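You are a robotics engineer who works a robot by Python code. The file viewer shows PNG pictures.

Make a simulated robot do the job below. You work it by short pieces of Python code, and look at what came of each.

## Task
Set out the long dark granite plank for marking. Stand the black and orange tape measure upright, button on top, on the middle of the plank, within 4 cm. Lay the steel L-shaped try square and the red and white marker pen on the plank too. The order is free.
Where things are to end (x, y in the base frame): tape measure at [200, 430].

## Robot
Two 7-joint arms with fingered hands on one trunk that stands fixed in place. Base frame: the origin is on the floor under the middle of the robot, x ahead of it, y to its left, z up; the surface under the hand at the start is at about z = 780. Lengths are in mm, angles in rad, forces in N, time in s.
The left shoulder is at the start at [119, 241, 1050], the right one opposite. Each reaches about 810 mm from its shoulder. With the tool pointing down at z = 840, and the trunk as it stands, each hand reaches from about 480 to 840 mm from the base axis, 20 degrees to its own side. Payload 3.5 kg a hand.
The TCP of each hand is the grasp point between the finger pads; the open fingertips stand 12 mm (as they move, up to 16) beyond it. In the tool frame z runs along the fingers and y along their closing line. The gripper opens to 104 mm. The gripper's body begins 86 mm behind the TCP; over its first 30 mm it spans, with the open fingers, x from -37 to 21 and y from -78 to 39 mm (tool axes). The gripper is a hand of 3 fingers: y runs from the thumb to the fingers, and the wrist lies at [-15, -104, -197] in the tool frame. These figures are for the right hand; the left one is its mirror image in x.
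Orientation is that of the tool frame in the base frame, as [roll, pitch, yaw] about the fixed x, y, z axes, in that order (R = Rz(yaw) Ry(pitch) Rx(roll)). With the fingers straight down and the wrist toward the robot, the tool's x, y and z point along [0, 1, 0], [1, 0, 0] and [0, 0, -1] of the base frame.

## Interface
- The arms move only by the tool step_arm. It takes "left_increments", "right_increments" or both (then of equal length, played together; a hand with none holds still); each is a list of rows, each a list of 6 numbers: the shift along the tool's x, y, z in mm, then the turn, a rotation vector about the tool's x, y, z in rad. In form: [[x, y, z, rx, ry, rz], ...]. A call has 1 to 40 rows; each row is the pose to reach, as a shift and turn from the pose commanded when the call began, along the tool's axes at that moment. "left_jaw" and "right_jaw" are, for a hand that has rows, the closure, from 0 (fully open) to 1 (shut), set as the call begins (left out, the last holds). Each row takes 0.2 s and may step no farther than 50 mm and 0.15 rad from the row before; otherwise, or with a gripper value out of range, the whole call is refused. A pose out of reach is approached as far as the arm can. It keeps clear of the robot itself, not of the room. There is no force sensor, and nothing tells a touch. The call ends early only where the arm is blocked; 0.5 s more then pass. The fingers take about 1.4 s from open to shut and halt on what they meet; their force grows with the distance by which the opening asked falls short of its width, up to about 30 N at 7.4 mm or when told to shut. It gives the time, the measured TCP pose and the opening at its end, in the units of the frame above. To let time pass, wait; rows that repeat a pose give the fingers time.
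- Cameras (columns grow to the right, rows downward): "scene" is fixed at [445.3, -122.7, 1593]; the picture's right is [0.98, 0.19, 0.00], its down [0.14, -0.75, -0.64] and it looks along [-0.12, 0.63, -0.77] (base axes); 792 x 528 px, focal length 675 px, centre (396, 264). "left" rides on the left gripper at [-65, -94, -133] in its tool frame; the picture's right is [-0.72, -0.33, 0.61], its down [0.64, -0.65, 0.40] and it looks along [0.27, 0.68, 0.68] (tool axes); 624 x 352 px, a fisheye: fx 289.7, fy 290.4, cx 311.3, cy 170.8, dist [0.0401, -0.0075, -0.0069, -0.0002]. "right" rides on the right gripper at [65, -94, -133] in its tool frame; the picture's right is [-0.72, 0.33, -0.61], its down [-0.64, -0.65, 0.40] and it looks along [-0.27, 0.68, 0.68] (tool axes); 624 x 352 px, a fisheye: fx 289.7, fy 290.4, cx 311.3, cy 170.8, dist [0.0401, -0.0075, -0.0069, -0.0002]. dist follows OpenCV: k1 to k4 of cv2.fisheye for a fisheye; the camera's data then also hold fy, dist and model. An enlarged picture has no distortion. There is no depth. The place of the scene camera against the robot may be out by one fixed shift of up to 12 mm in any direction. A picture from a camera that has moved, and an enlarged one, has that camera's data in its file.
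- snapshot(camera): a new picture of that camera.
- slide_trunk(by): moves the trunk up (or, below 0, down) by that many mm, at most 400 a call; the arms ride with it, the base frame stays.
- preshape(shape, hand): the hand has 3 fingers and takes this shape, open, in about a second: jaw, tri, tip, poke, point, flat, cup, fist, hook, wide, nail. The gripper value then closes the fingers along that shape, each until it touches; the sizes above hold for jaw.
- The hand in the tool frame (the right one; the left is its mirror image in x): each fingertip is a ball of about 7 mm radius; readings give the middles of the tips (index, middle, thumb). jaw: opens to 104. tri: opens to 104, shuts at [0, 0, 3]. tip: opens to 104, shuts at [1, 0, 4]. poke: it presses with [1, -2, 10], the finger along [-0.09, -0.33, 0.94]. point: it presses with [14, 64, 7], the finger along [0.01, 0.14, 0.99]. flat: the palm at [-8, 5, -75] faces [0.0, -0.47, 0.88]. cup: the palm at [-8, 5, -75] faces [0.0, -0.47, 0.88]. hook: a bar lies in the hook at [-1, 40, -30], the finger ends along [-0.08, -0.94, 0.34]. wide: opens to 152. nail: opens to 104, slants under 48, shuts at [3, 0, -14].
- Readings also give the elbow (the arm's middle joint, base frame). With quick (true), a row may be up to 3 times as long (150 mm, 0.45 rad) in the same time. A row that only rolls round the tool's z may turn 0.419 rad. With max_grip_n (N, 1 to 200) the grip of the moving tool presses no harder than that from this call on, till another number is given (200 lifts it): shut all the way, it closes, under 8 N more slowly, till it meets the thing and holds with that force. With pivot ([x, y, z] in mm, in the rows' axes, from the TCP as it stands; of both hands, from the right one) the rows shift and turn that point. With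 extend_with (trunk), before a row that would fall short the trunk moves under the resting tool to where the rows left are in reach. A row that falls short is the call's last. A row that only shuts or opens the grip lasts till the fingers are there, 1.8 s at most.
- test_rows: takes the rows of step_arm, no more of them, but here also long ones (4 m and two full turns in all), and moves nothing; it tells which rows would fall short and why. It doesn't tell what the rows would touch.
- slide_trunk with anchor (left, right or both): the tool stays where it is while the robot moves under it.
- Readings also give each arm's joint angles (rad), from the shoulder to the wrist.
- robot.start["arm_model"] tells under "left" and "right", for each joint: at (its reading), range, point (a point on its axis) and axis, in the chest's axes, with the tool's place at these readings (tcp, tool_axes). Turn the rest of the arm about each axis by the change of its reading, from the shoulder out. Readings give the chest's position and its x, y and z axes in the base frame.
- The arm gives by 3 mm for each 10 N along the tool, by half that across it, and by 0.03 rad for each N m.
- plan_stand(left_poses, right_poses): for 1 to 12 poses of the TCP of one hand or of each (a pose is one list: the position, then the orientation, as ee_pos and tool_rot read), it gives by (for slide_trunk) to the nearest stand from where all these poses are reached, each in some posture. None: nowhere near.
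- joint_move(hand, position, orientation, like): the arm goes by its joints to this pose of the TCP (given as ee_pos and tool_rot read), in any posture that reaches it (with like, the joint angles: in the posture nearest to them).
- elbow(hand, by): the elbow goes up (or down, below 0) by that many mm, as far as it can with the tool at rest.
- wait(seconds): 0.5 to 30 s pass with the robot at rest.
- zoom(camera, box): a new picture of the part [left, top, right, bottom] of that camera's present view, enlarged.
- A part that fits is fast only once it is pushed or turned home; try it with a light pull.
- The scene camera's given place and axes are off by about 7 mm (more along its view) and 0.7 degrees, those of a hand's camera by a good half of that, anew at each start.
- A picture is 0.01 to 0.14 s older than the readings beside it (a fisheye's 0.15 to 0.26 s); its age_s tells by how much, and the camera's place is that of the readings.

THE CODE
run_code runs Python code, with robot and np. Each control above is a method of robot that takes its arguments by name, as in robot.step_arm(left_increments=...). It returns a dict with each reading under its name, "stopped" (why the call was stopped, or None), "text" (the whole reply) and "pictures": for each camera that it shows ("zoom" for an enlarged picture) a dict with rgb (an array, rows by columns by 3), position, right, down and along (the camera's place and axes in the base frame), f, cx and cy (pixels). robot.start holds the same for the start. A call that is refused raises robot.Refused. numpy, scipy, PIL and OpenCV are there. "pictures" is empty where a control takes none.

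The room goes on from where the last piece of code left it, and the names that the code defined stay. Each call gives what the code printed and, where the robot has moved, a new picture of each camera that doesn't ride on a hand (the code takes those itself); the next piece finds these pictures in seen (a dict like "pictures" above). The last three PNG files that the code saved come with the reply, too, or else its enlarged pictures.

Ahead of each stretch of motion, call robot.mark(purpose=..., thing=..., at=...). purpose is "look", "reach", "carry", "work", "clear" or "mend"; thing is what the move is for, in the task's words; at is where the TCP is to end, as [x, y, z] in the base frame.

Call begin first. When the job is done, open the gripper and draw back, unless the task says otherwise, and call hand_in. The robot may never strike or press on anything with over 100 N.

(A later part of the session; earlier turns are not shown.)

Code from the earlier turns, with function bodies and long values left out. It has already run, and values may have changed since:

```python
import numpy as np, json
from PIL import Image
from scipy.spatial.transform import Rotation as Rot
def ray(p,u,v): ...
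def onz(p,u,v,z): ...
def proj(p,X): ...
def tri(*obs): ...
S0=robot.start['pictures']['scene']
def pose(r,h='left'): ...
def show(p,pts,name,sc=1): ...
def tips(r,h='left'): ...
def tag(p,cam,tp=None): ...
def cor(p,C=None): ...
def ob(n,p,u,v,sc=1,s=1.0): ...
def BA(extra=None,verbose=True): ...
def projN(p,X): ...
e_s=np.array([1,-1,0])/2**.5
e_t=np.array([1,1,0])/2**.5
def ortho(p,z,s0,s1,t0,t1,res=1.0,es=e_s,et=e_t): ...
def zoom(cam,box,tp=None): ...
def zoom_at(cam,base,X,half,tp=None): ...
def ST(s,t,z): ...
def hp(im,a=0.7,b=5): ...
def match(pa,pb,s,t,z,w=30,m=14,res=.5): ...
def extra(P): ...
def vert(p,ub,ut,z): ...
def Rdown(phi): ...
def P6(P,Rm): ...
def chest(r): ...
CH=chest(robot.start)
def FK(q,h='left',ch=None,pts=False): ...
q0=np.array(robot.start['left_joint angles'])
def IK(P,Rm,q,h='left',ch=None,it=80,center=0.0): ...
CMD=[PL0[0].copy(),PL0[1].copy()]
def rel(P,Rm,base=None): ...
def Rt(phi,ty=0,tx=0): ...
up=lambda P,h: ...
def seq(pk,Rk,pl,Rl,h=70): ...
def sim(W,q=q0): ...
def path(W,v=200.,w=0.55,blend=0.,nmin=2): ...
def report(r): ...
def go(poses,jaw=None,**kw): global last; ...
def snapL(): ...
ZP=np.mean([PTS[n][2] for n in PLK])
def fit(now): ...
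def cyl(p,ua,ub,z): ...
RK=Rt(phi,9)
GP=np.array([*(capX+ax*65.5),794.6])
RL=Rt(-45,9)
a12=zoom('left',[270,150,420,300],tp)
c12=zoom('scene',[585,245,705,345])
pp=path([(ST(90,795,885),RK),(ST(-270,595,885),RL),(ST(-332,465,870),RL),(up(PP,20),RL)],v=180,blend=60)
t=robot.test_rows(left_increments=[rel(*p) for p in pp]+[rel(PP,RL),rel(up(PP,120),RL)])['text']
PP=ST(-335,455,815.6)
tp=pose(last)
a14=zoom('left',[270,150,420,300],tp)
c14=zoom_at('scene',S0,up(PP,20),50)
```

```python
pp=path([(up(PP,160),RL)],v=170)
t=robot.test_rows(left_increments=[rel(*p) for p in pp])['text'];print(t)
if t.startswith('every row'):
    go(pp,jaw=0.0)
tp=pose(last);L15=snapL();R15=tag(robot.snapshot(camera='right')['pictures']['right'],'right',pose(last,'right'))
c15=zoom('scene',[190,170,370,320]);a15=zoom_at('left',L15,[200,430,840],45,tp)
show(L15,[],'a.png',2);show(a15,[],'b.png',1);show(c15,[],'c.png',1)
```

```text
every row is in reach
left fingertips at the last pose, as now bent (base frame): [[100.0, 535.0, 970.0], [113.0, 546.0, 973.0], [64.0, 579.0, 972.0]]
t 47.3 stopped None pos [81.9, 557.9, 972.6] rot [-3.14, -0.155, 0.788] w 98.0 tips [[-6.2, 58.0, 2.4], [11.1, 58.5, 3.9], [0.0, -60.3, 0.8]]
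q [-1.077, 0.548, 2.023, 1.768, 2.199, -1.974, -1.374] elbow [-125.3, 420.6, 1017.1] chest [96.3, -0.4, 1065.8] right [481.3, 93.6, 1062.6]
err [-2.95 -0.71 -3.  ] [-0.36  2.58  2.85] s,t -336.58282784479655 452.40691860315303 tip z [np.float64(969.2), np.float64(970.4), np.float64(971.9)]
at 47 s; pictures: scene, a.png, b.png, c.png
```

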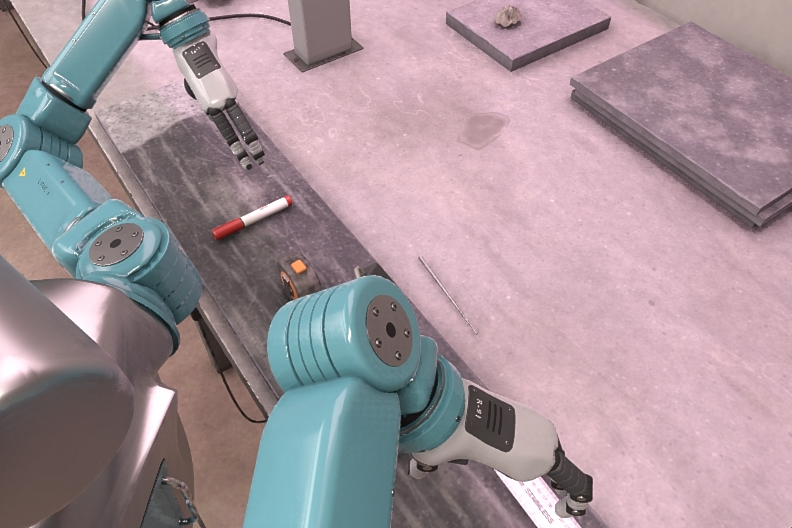

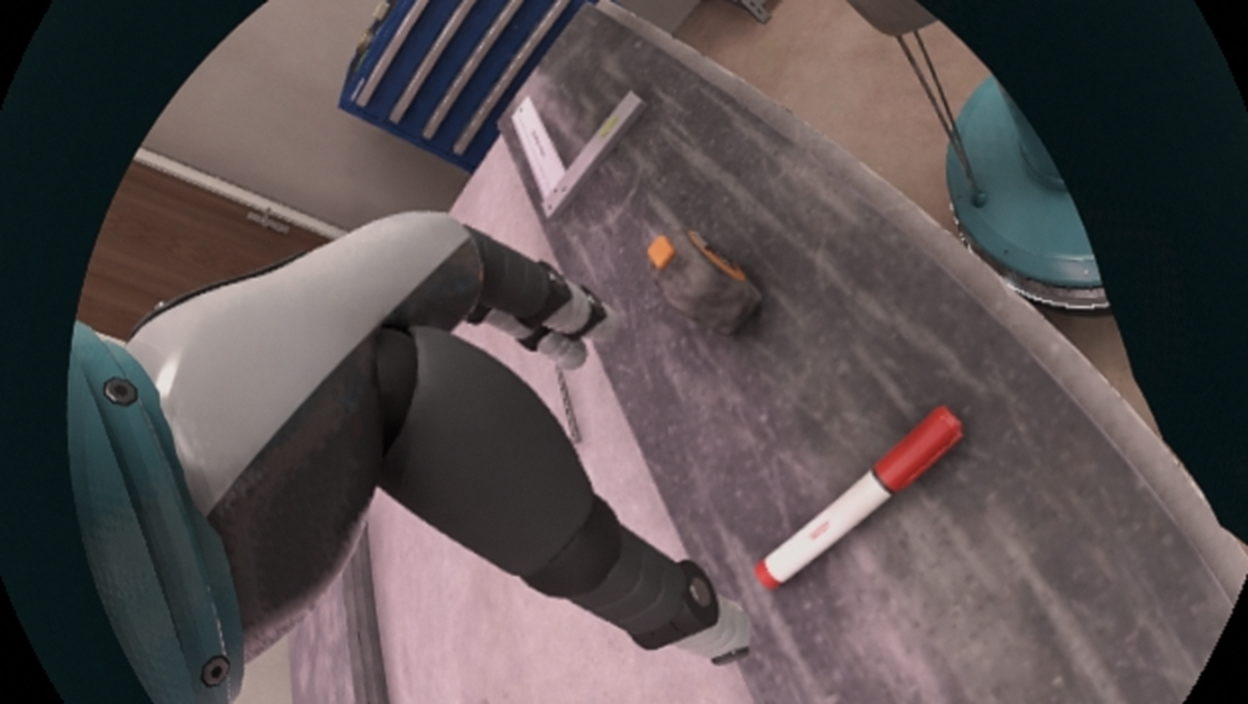

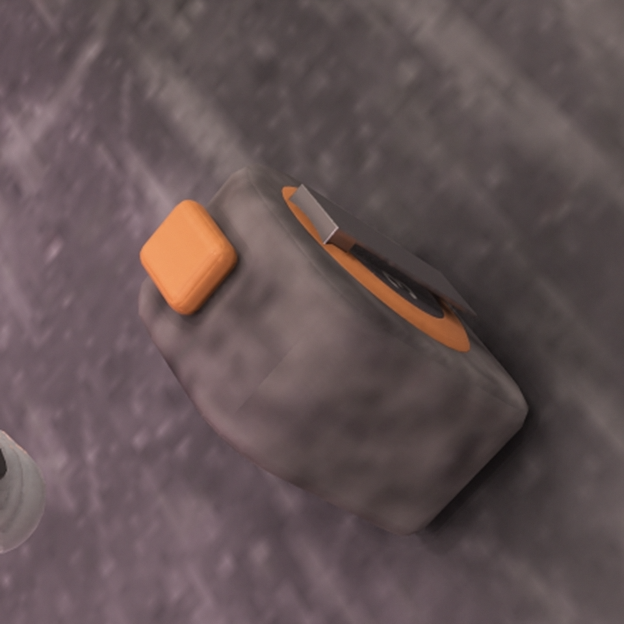

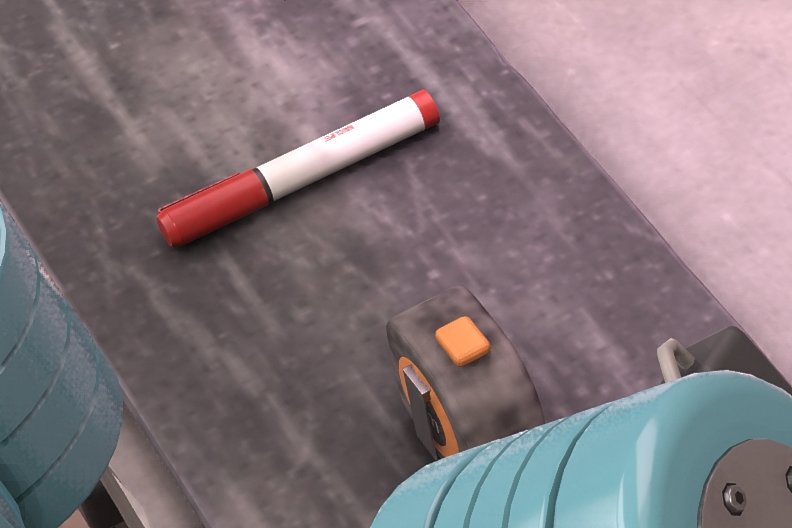

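```python
B=tri((cor(c15),462,338),(cor(a15),183,253));print('button',B,'centre',B[0][:2]-3.7*e_s[:2])
for u,v in [(165,228),(432,106)]:
    X=onz(cor(c15),u,v,ZP+8.5);print('pen',X,X@e_s,X@e_t)
c=zoom('scene',[70,0,250,120]);show(c,[],'c.png',2)
Image.fromarray(np.vstack([ortho(R15,ZP+5,-100,500,300,620,.5)])).save('b.png')
def camgap(q,ch):
    P,Rm,o,ax=FK(q,ch=ch,pts=True);C=P+Rm@np.array([-65,-94,-133]);d=o[5]-o[4];d/=np.linalg.norm(d);w=C-o[4];return np.linalg.norm(w-(w@d)*d),w@d
print(camgap(np.array(last['left_joint angles']),chest(last)),camgap(q0,CH),camgap(np.array([-0.853, 0.403, 1.663, 1.829, 1.916, -1.843, -1.606]),CH))
```

```text
button (array([204.25, 427.89, 871.81]), [0.8, 0.8]) centre [201.63 430.51]
pen [ 37.54 514.1  809.45] -336.97699642938807 390.06517751307723
pen [132.57 608.61 809.45] -336.6110526211494 524.0921902487644
(np.float64(24.40258705979639), np.float64(89.03049118878171)) (np.float64(100.13552884837083), np.float64(164.39108841429555)) (np.float64(47.726631827326216), np.float64(97.80273708023176))
at 47 s; pictures: c.png, b.png
```

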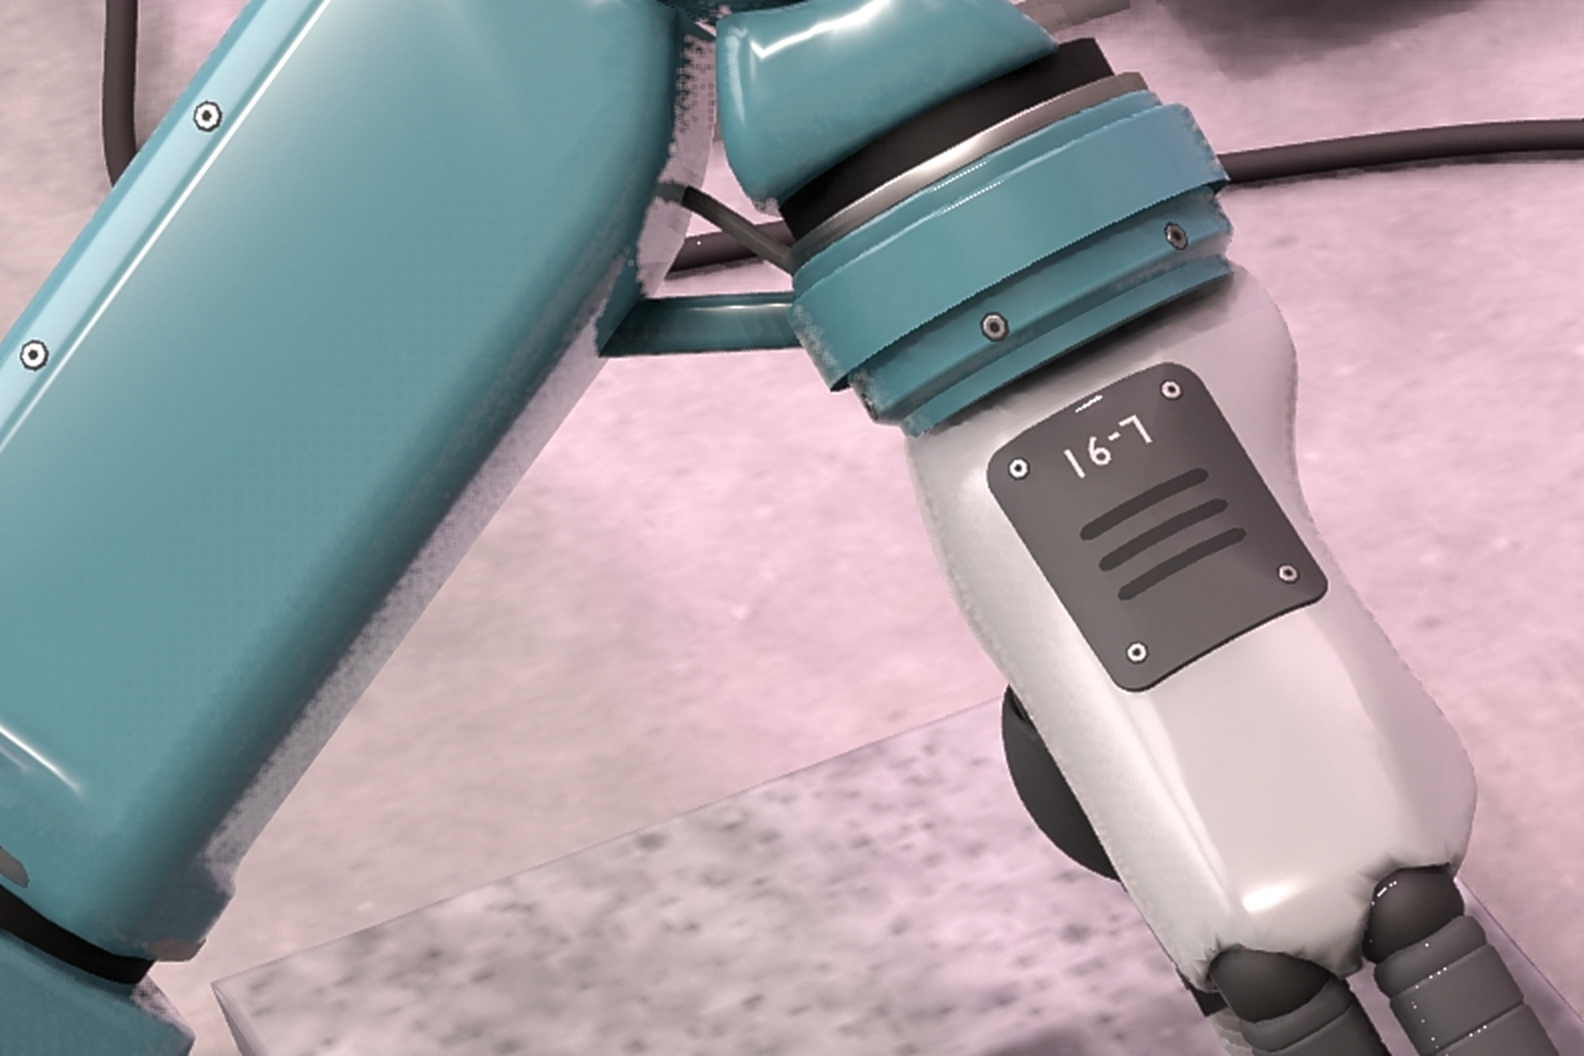

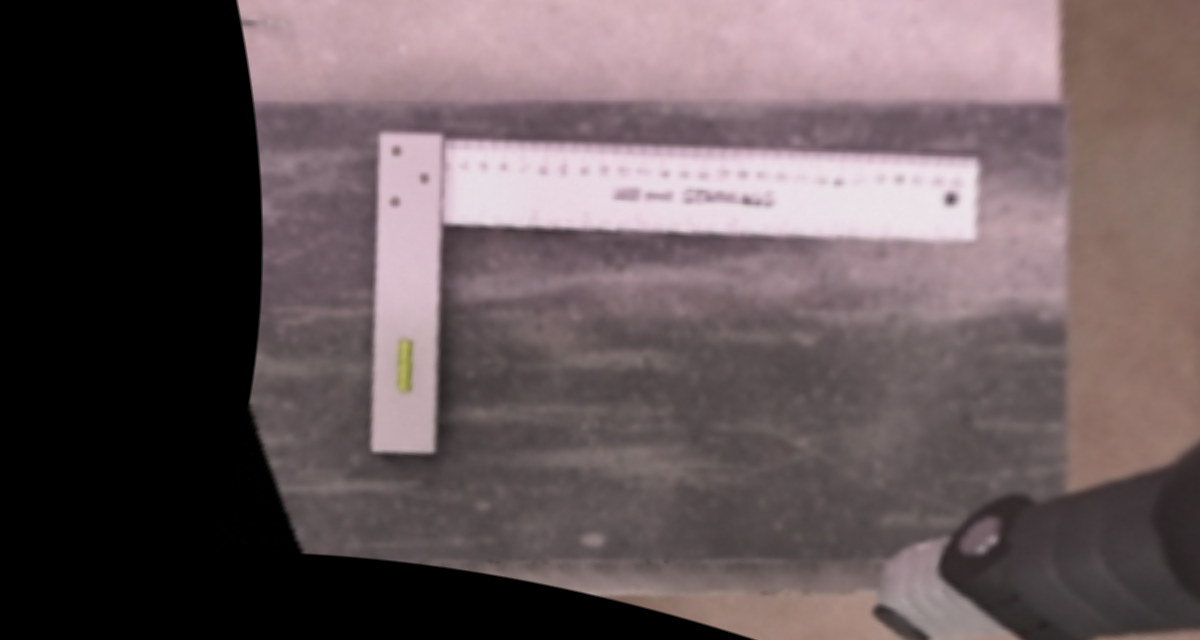

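```python
ql=np.array(last['left_joint angles']);P0=CMD[0]
for dP,ph,ty in [((0,0,0),-10,9),((60,20,0),-5,9),((60,20,0),0,0),((100,0,10),0,9),((60,20,0),10,9),((0,0,0),-10,25)]:
    q=ql.copy();R1=Rt(ph,ty);rv=Rot.from_matrix(CMD[1].T@R1).as_rotvec();g=[]
    for a in np.linspace(0,1,6)[1:]:
        q,e,er,o=IK(P0+np.array(dP)*a,CMD[1]@Rot.from_rotvec(rv*a).as_matrix(),q,ch=chest(last));g.append(round(camgap(q,chest(last))[0]))
    print(dP,ph,ty,q,round(e,1),g,robot.test_rows(left_increments=[rel(P0+np.array(dP),R1)])['text'][:60])
```

```text
(0, 0, 0) -10 9 [-1.09  0.36  2.06  1.98  2.07 -1.66 -0.9 ] 0.0 [27, 32, 40, 48, 57] every row is in reach
left fingertips at the last pose, as n
(60, 20, 0) -5 9 [-1.13  0.5   2.01  2.02  1.97 -1.51 -0.7 ] 0.0 [30, 39, 51, 63, 75] every row is in reach
left fingertips at the last pose, as n
(60, 20, 0) 0 0 [-1.13  0.55  2.    1.93  2.   -1.57 -0.58] 0.0 [29, 40, 52, 65, 76] every row is in reach
left fingertips at the last pose, as n
(100, 0, 10) 0 9 [-1.13  0.57  2.04  2.15  1.89 -1.47 -0.43] 0.0 [32, 46, 62, 76, 87] every row is in reach
left fingertips at the last pose, as n
(60, 20, 0) 10 9 [-1.13  0.45  2.02  2.13  1.84 -1.44 -0.41] 0.0 [32, 46, 62, 77, 89] every row is in reach
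left fingertips at the last pose, as n
(0, 0, 0) -10 25 [-0.95  0.25  2.12  2.17  1.94 -1.57 -0.99] 0.0 [29, 36, 44, 52, 60] every row is in reach
left fingertips at the last pose, as n
at 47 s; pictures: scene
```

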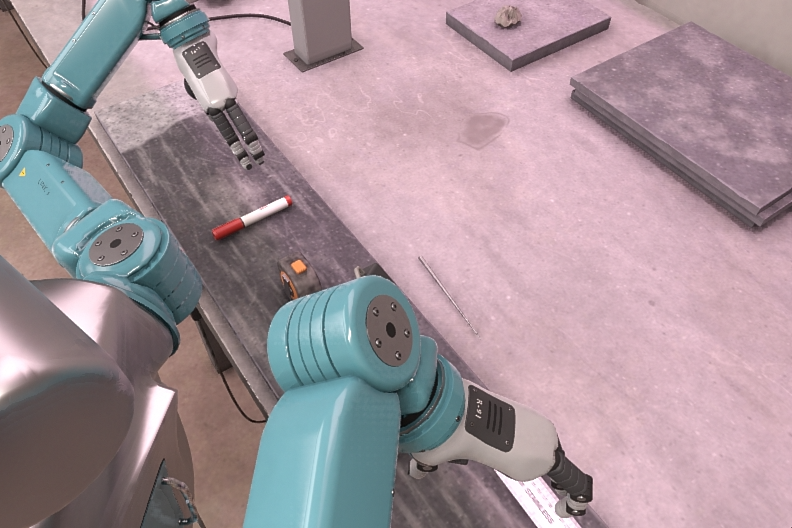

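```python
E=P0+np.array([100,10,15]);robot.mark(purpose='clear',thing='red and white marker pen',at=[float(x) for x in E])
go(path([(E,Rt(0,5))],v=200,w=0.6))
print(camgap(np.array(last['left_joint angles']),chest(last)))
tp=pose(last);L16=snapL();c16=zoom('scene',[190,170,370,320])
show(L16,[],'a.png',2);show(c16,[],'c.png',1)
```

```text
t 49.8 stopped None pos [181.6, 568.6, 990.0] rot [3.139, -0.088, 1.57] w 98.0 tips [[-6.2, 58.0, 2.4], [11.1, 58.5, 3.9], [0.0, -60.3, 0.8]]
q [-0.92, 0.693, 2.021, 2.056, 1.815, -1.695, -0.387] elbow [-91.2, 452.8, 993.5] chest [93.4, -0.3, 1071.6] right [481.1, 93.5, 1062.7]
err [-3.25 -0.01 -0.6 ] [ 0.73 -2.58 -1.02] s,t -273.6503243191939 530.4715072461479 tip z [np.float64(987.2), np.float64(987.2), np.float64(989.0)]
(np.float64(80.116327973659), np.float64(124.26817328014104))
at 50 s; pictures: scene, a.png, c.png
```

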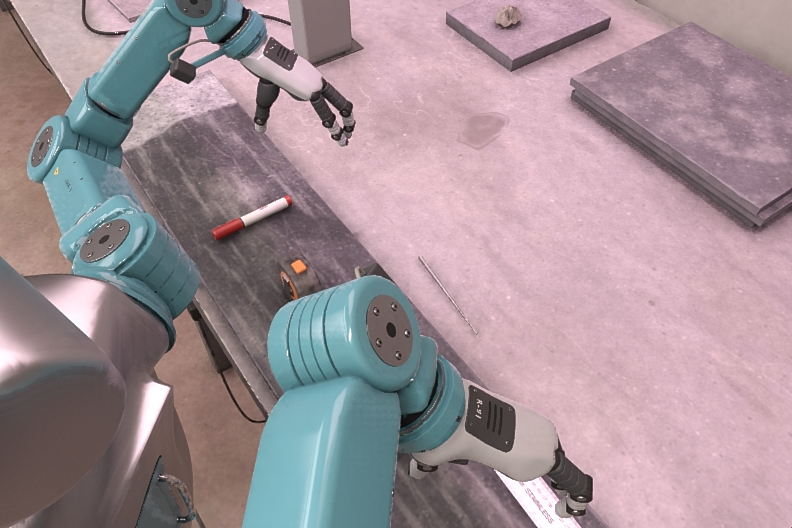

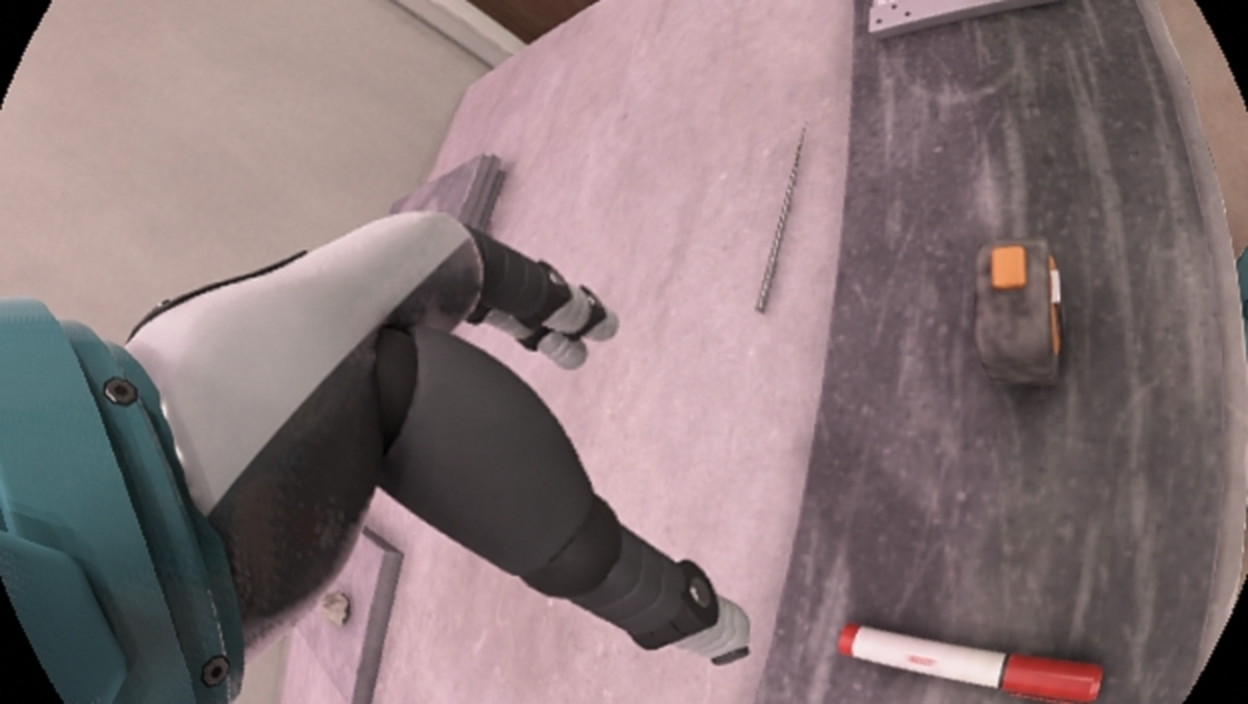

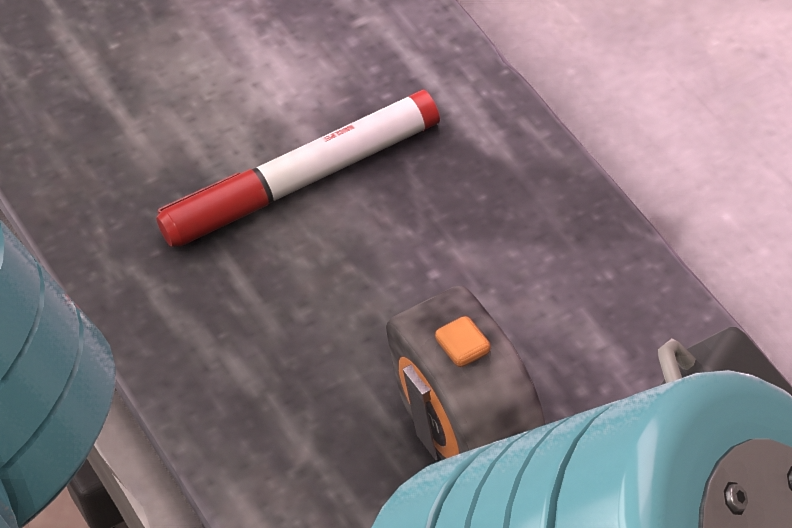

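Request:
hand_in()

```text
Handed in.
```

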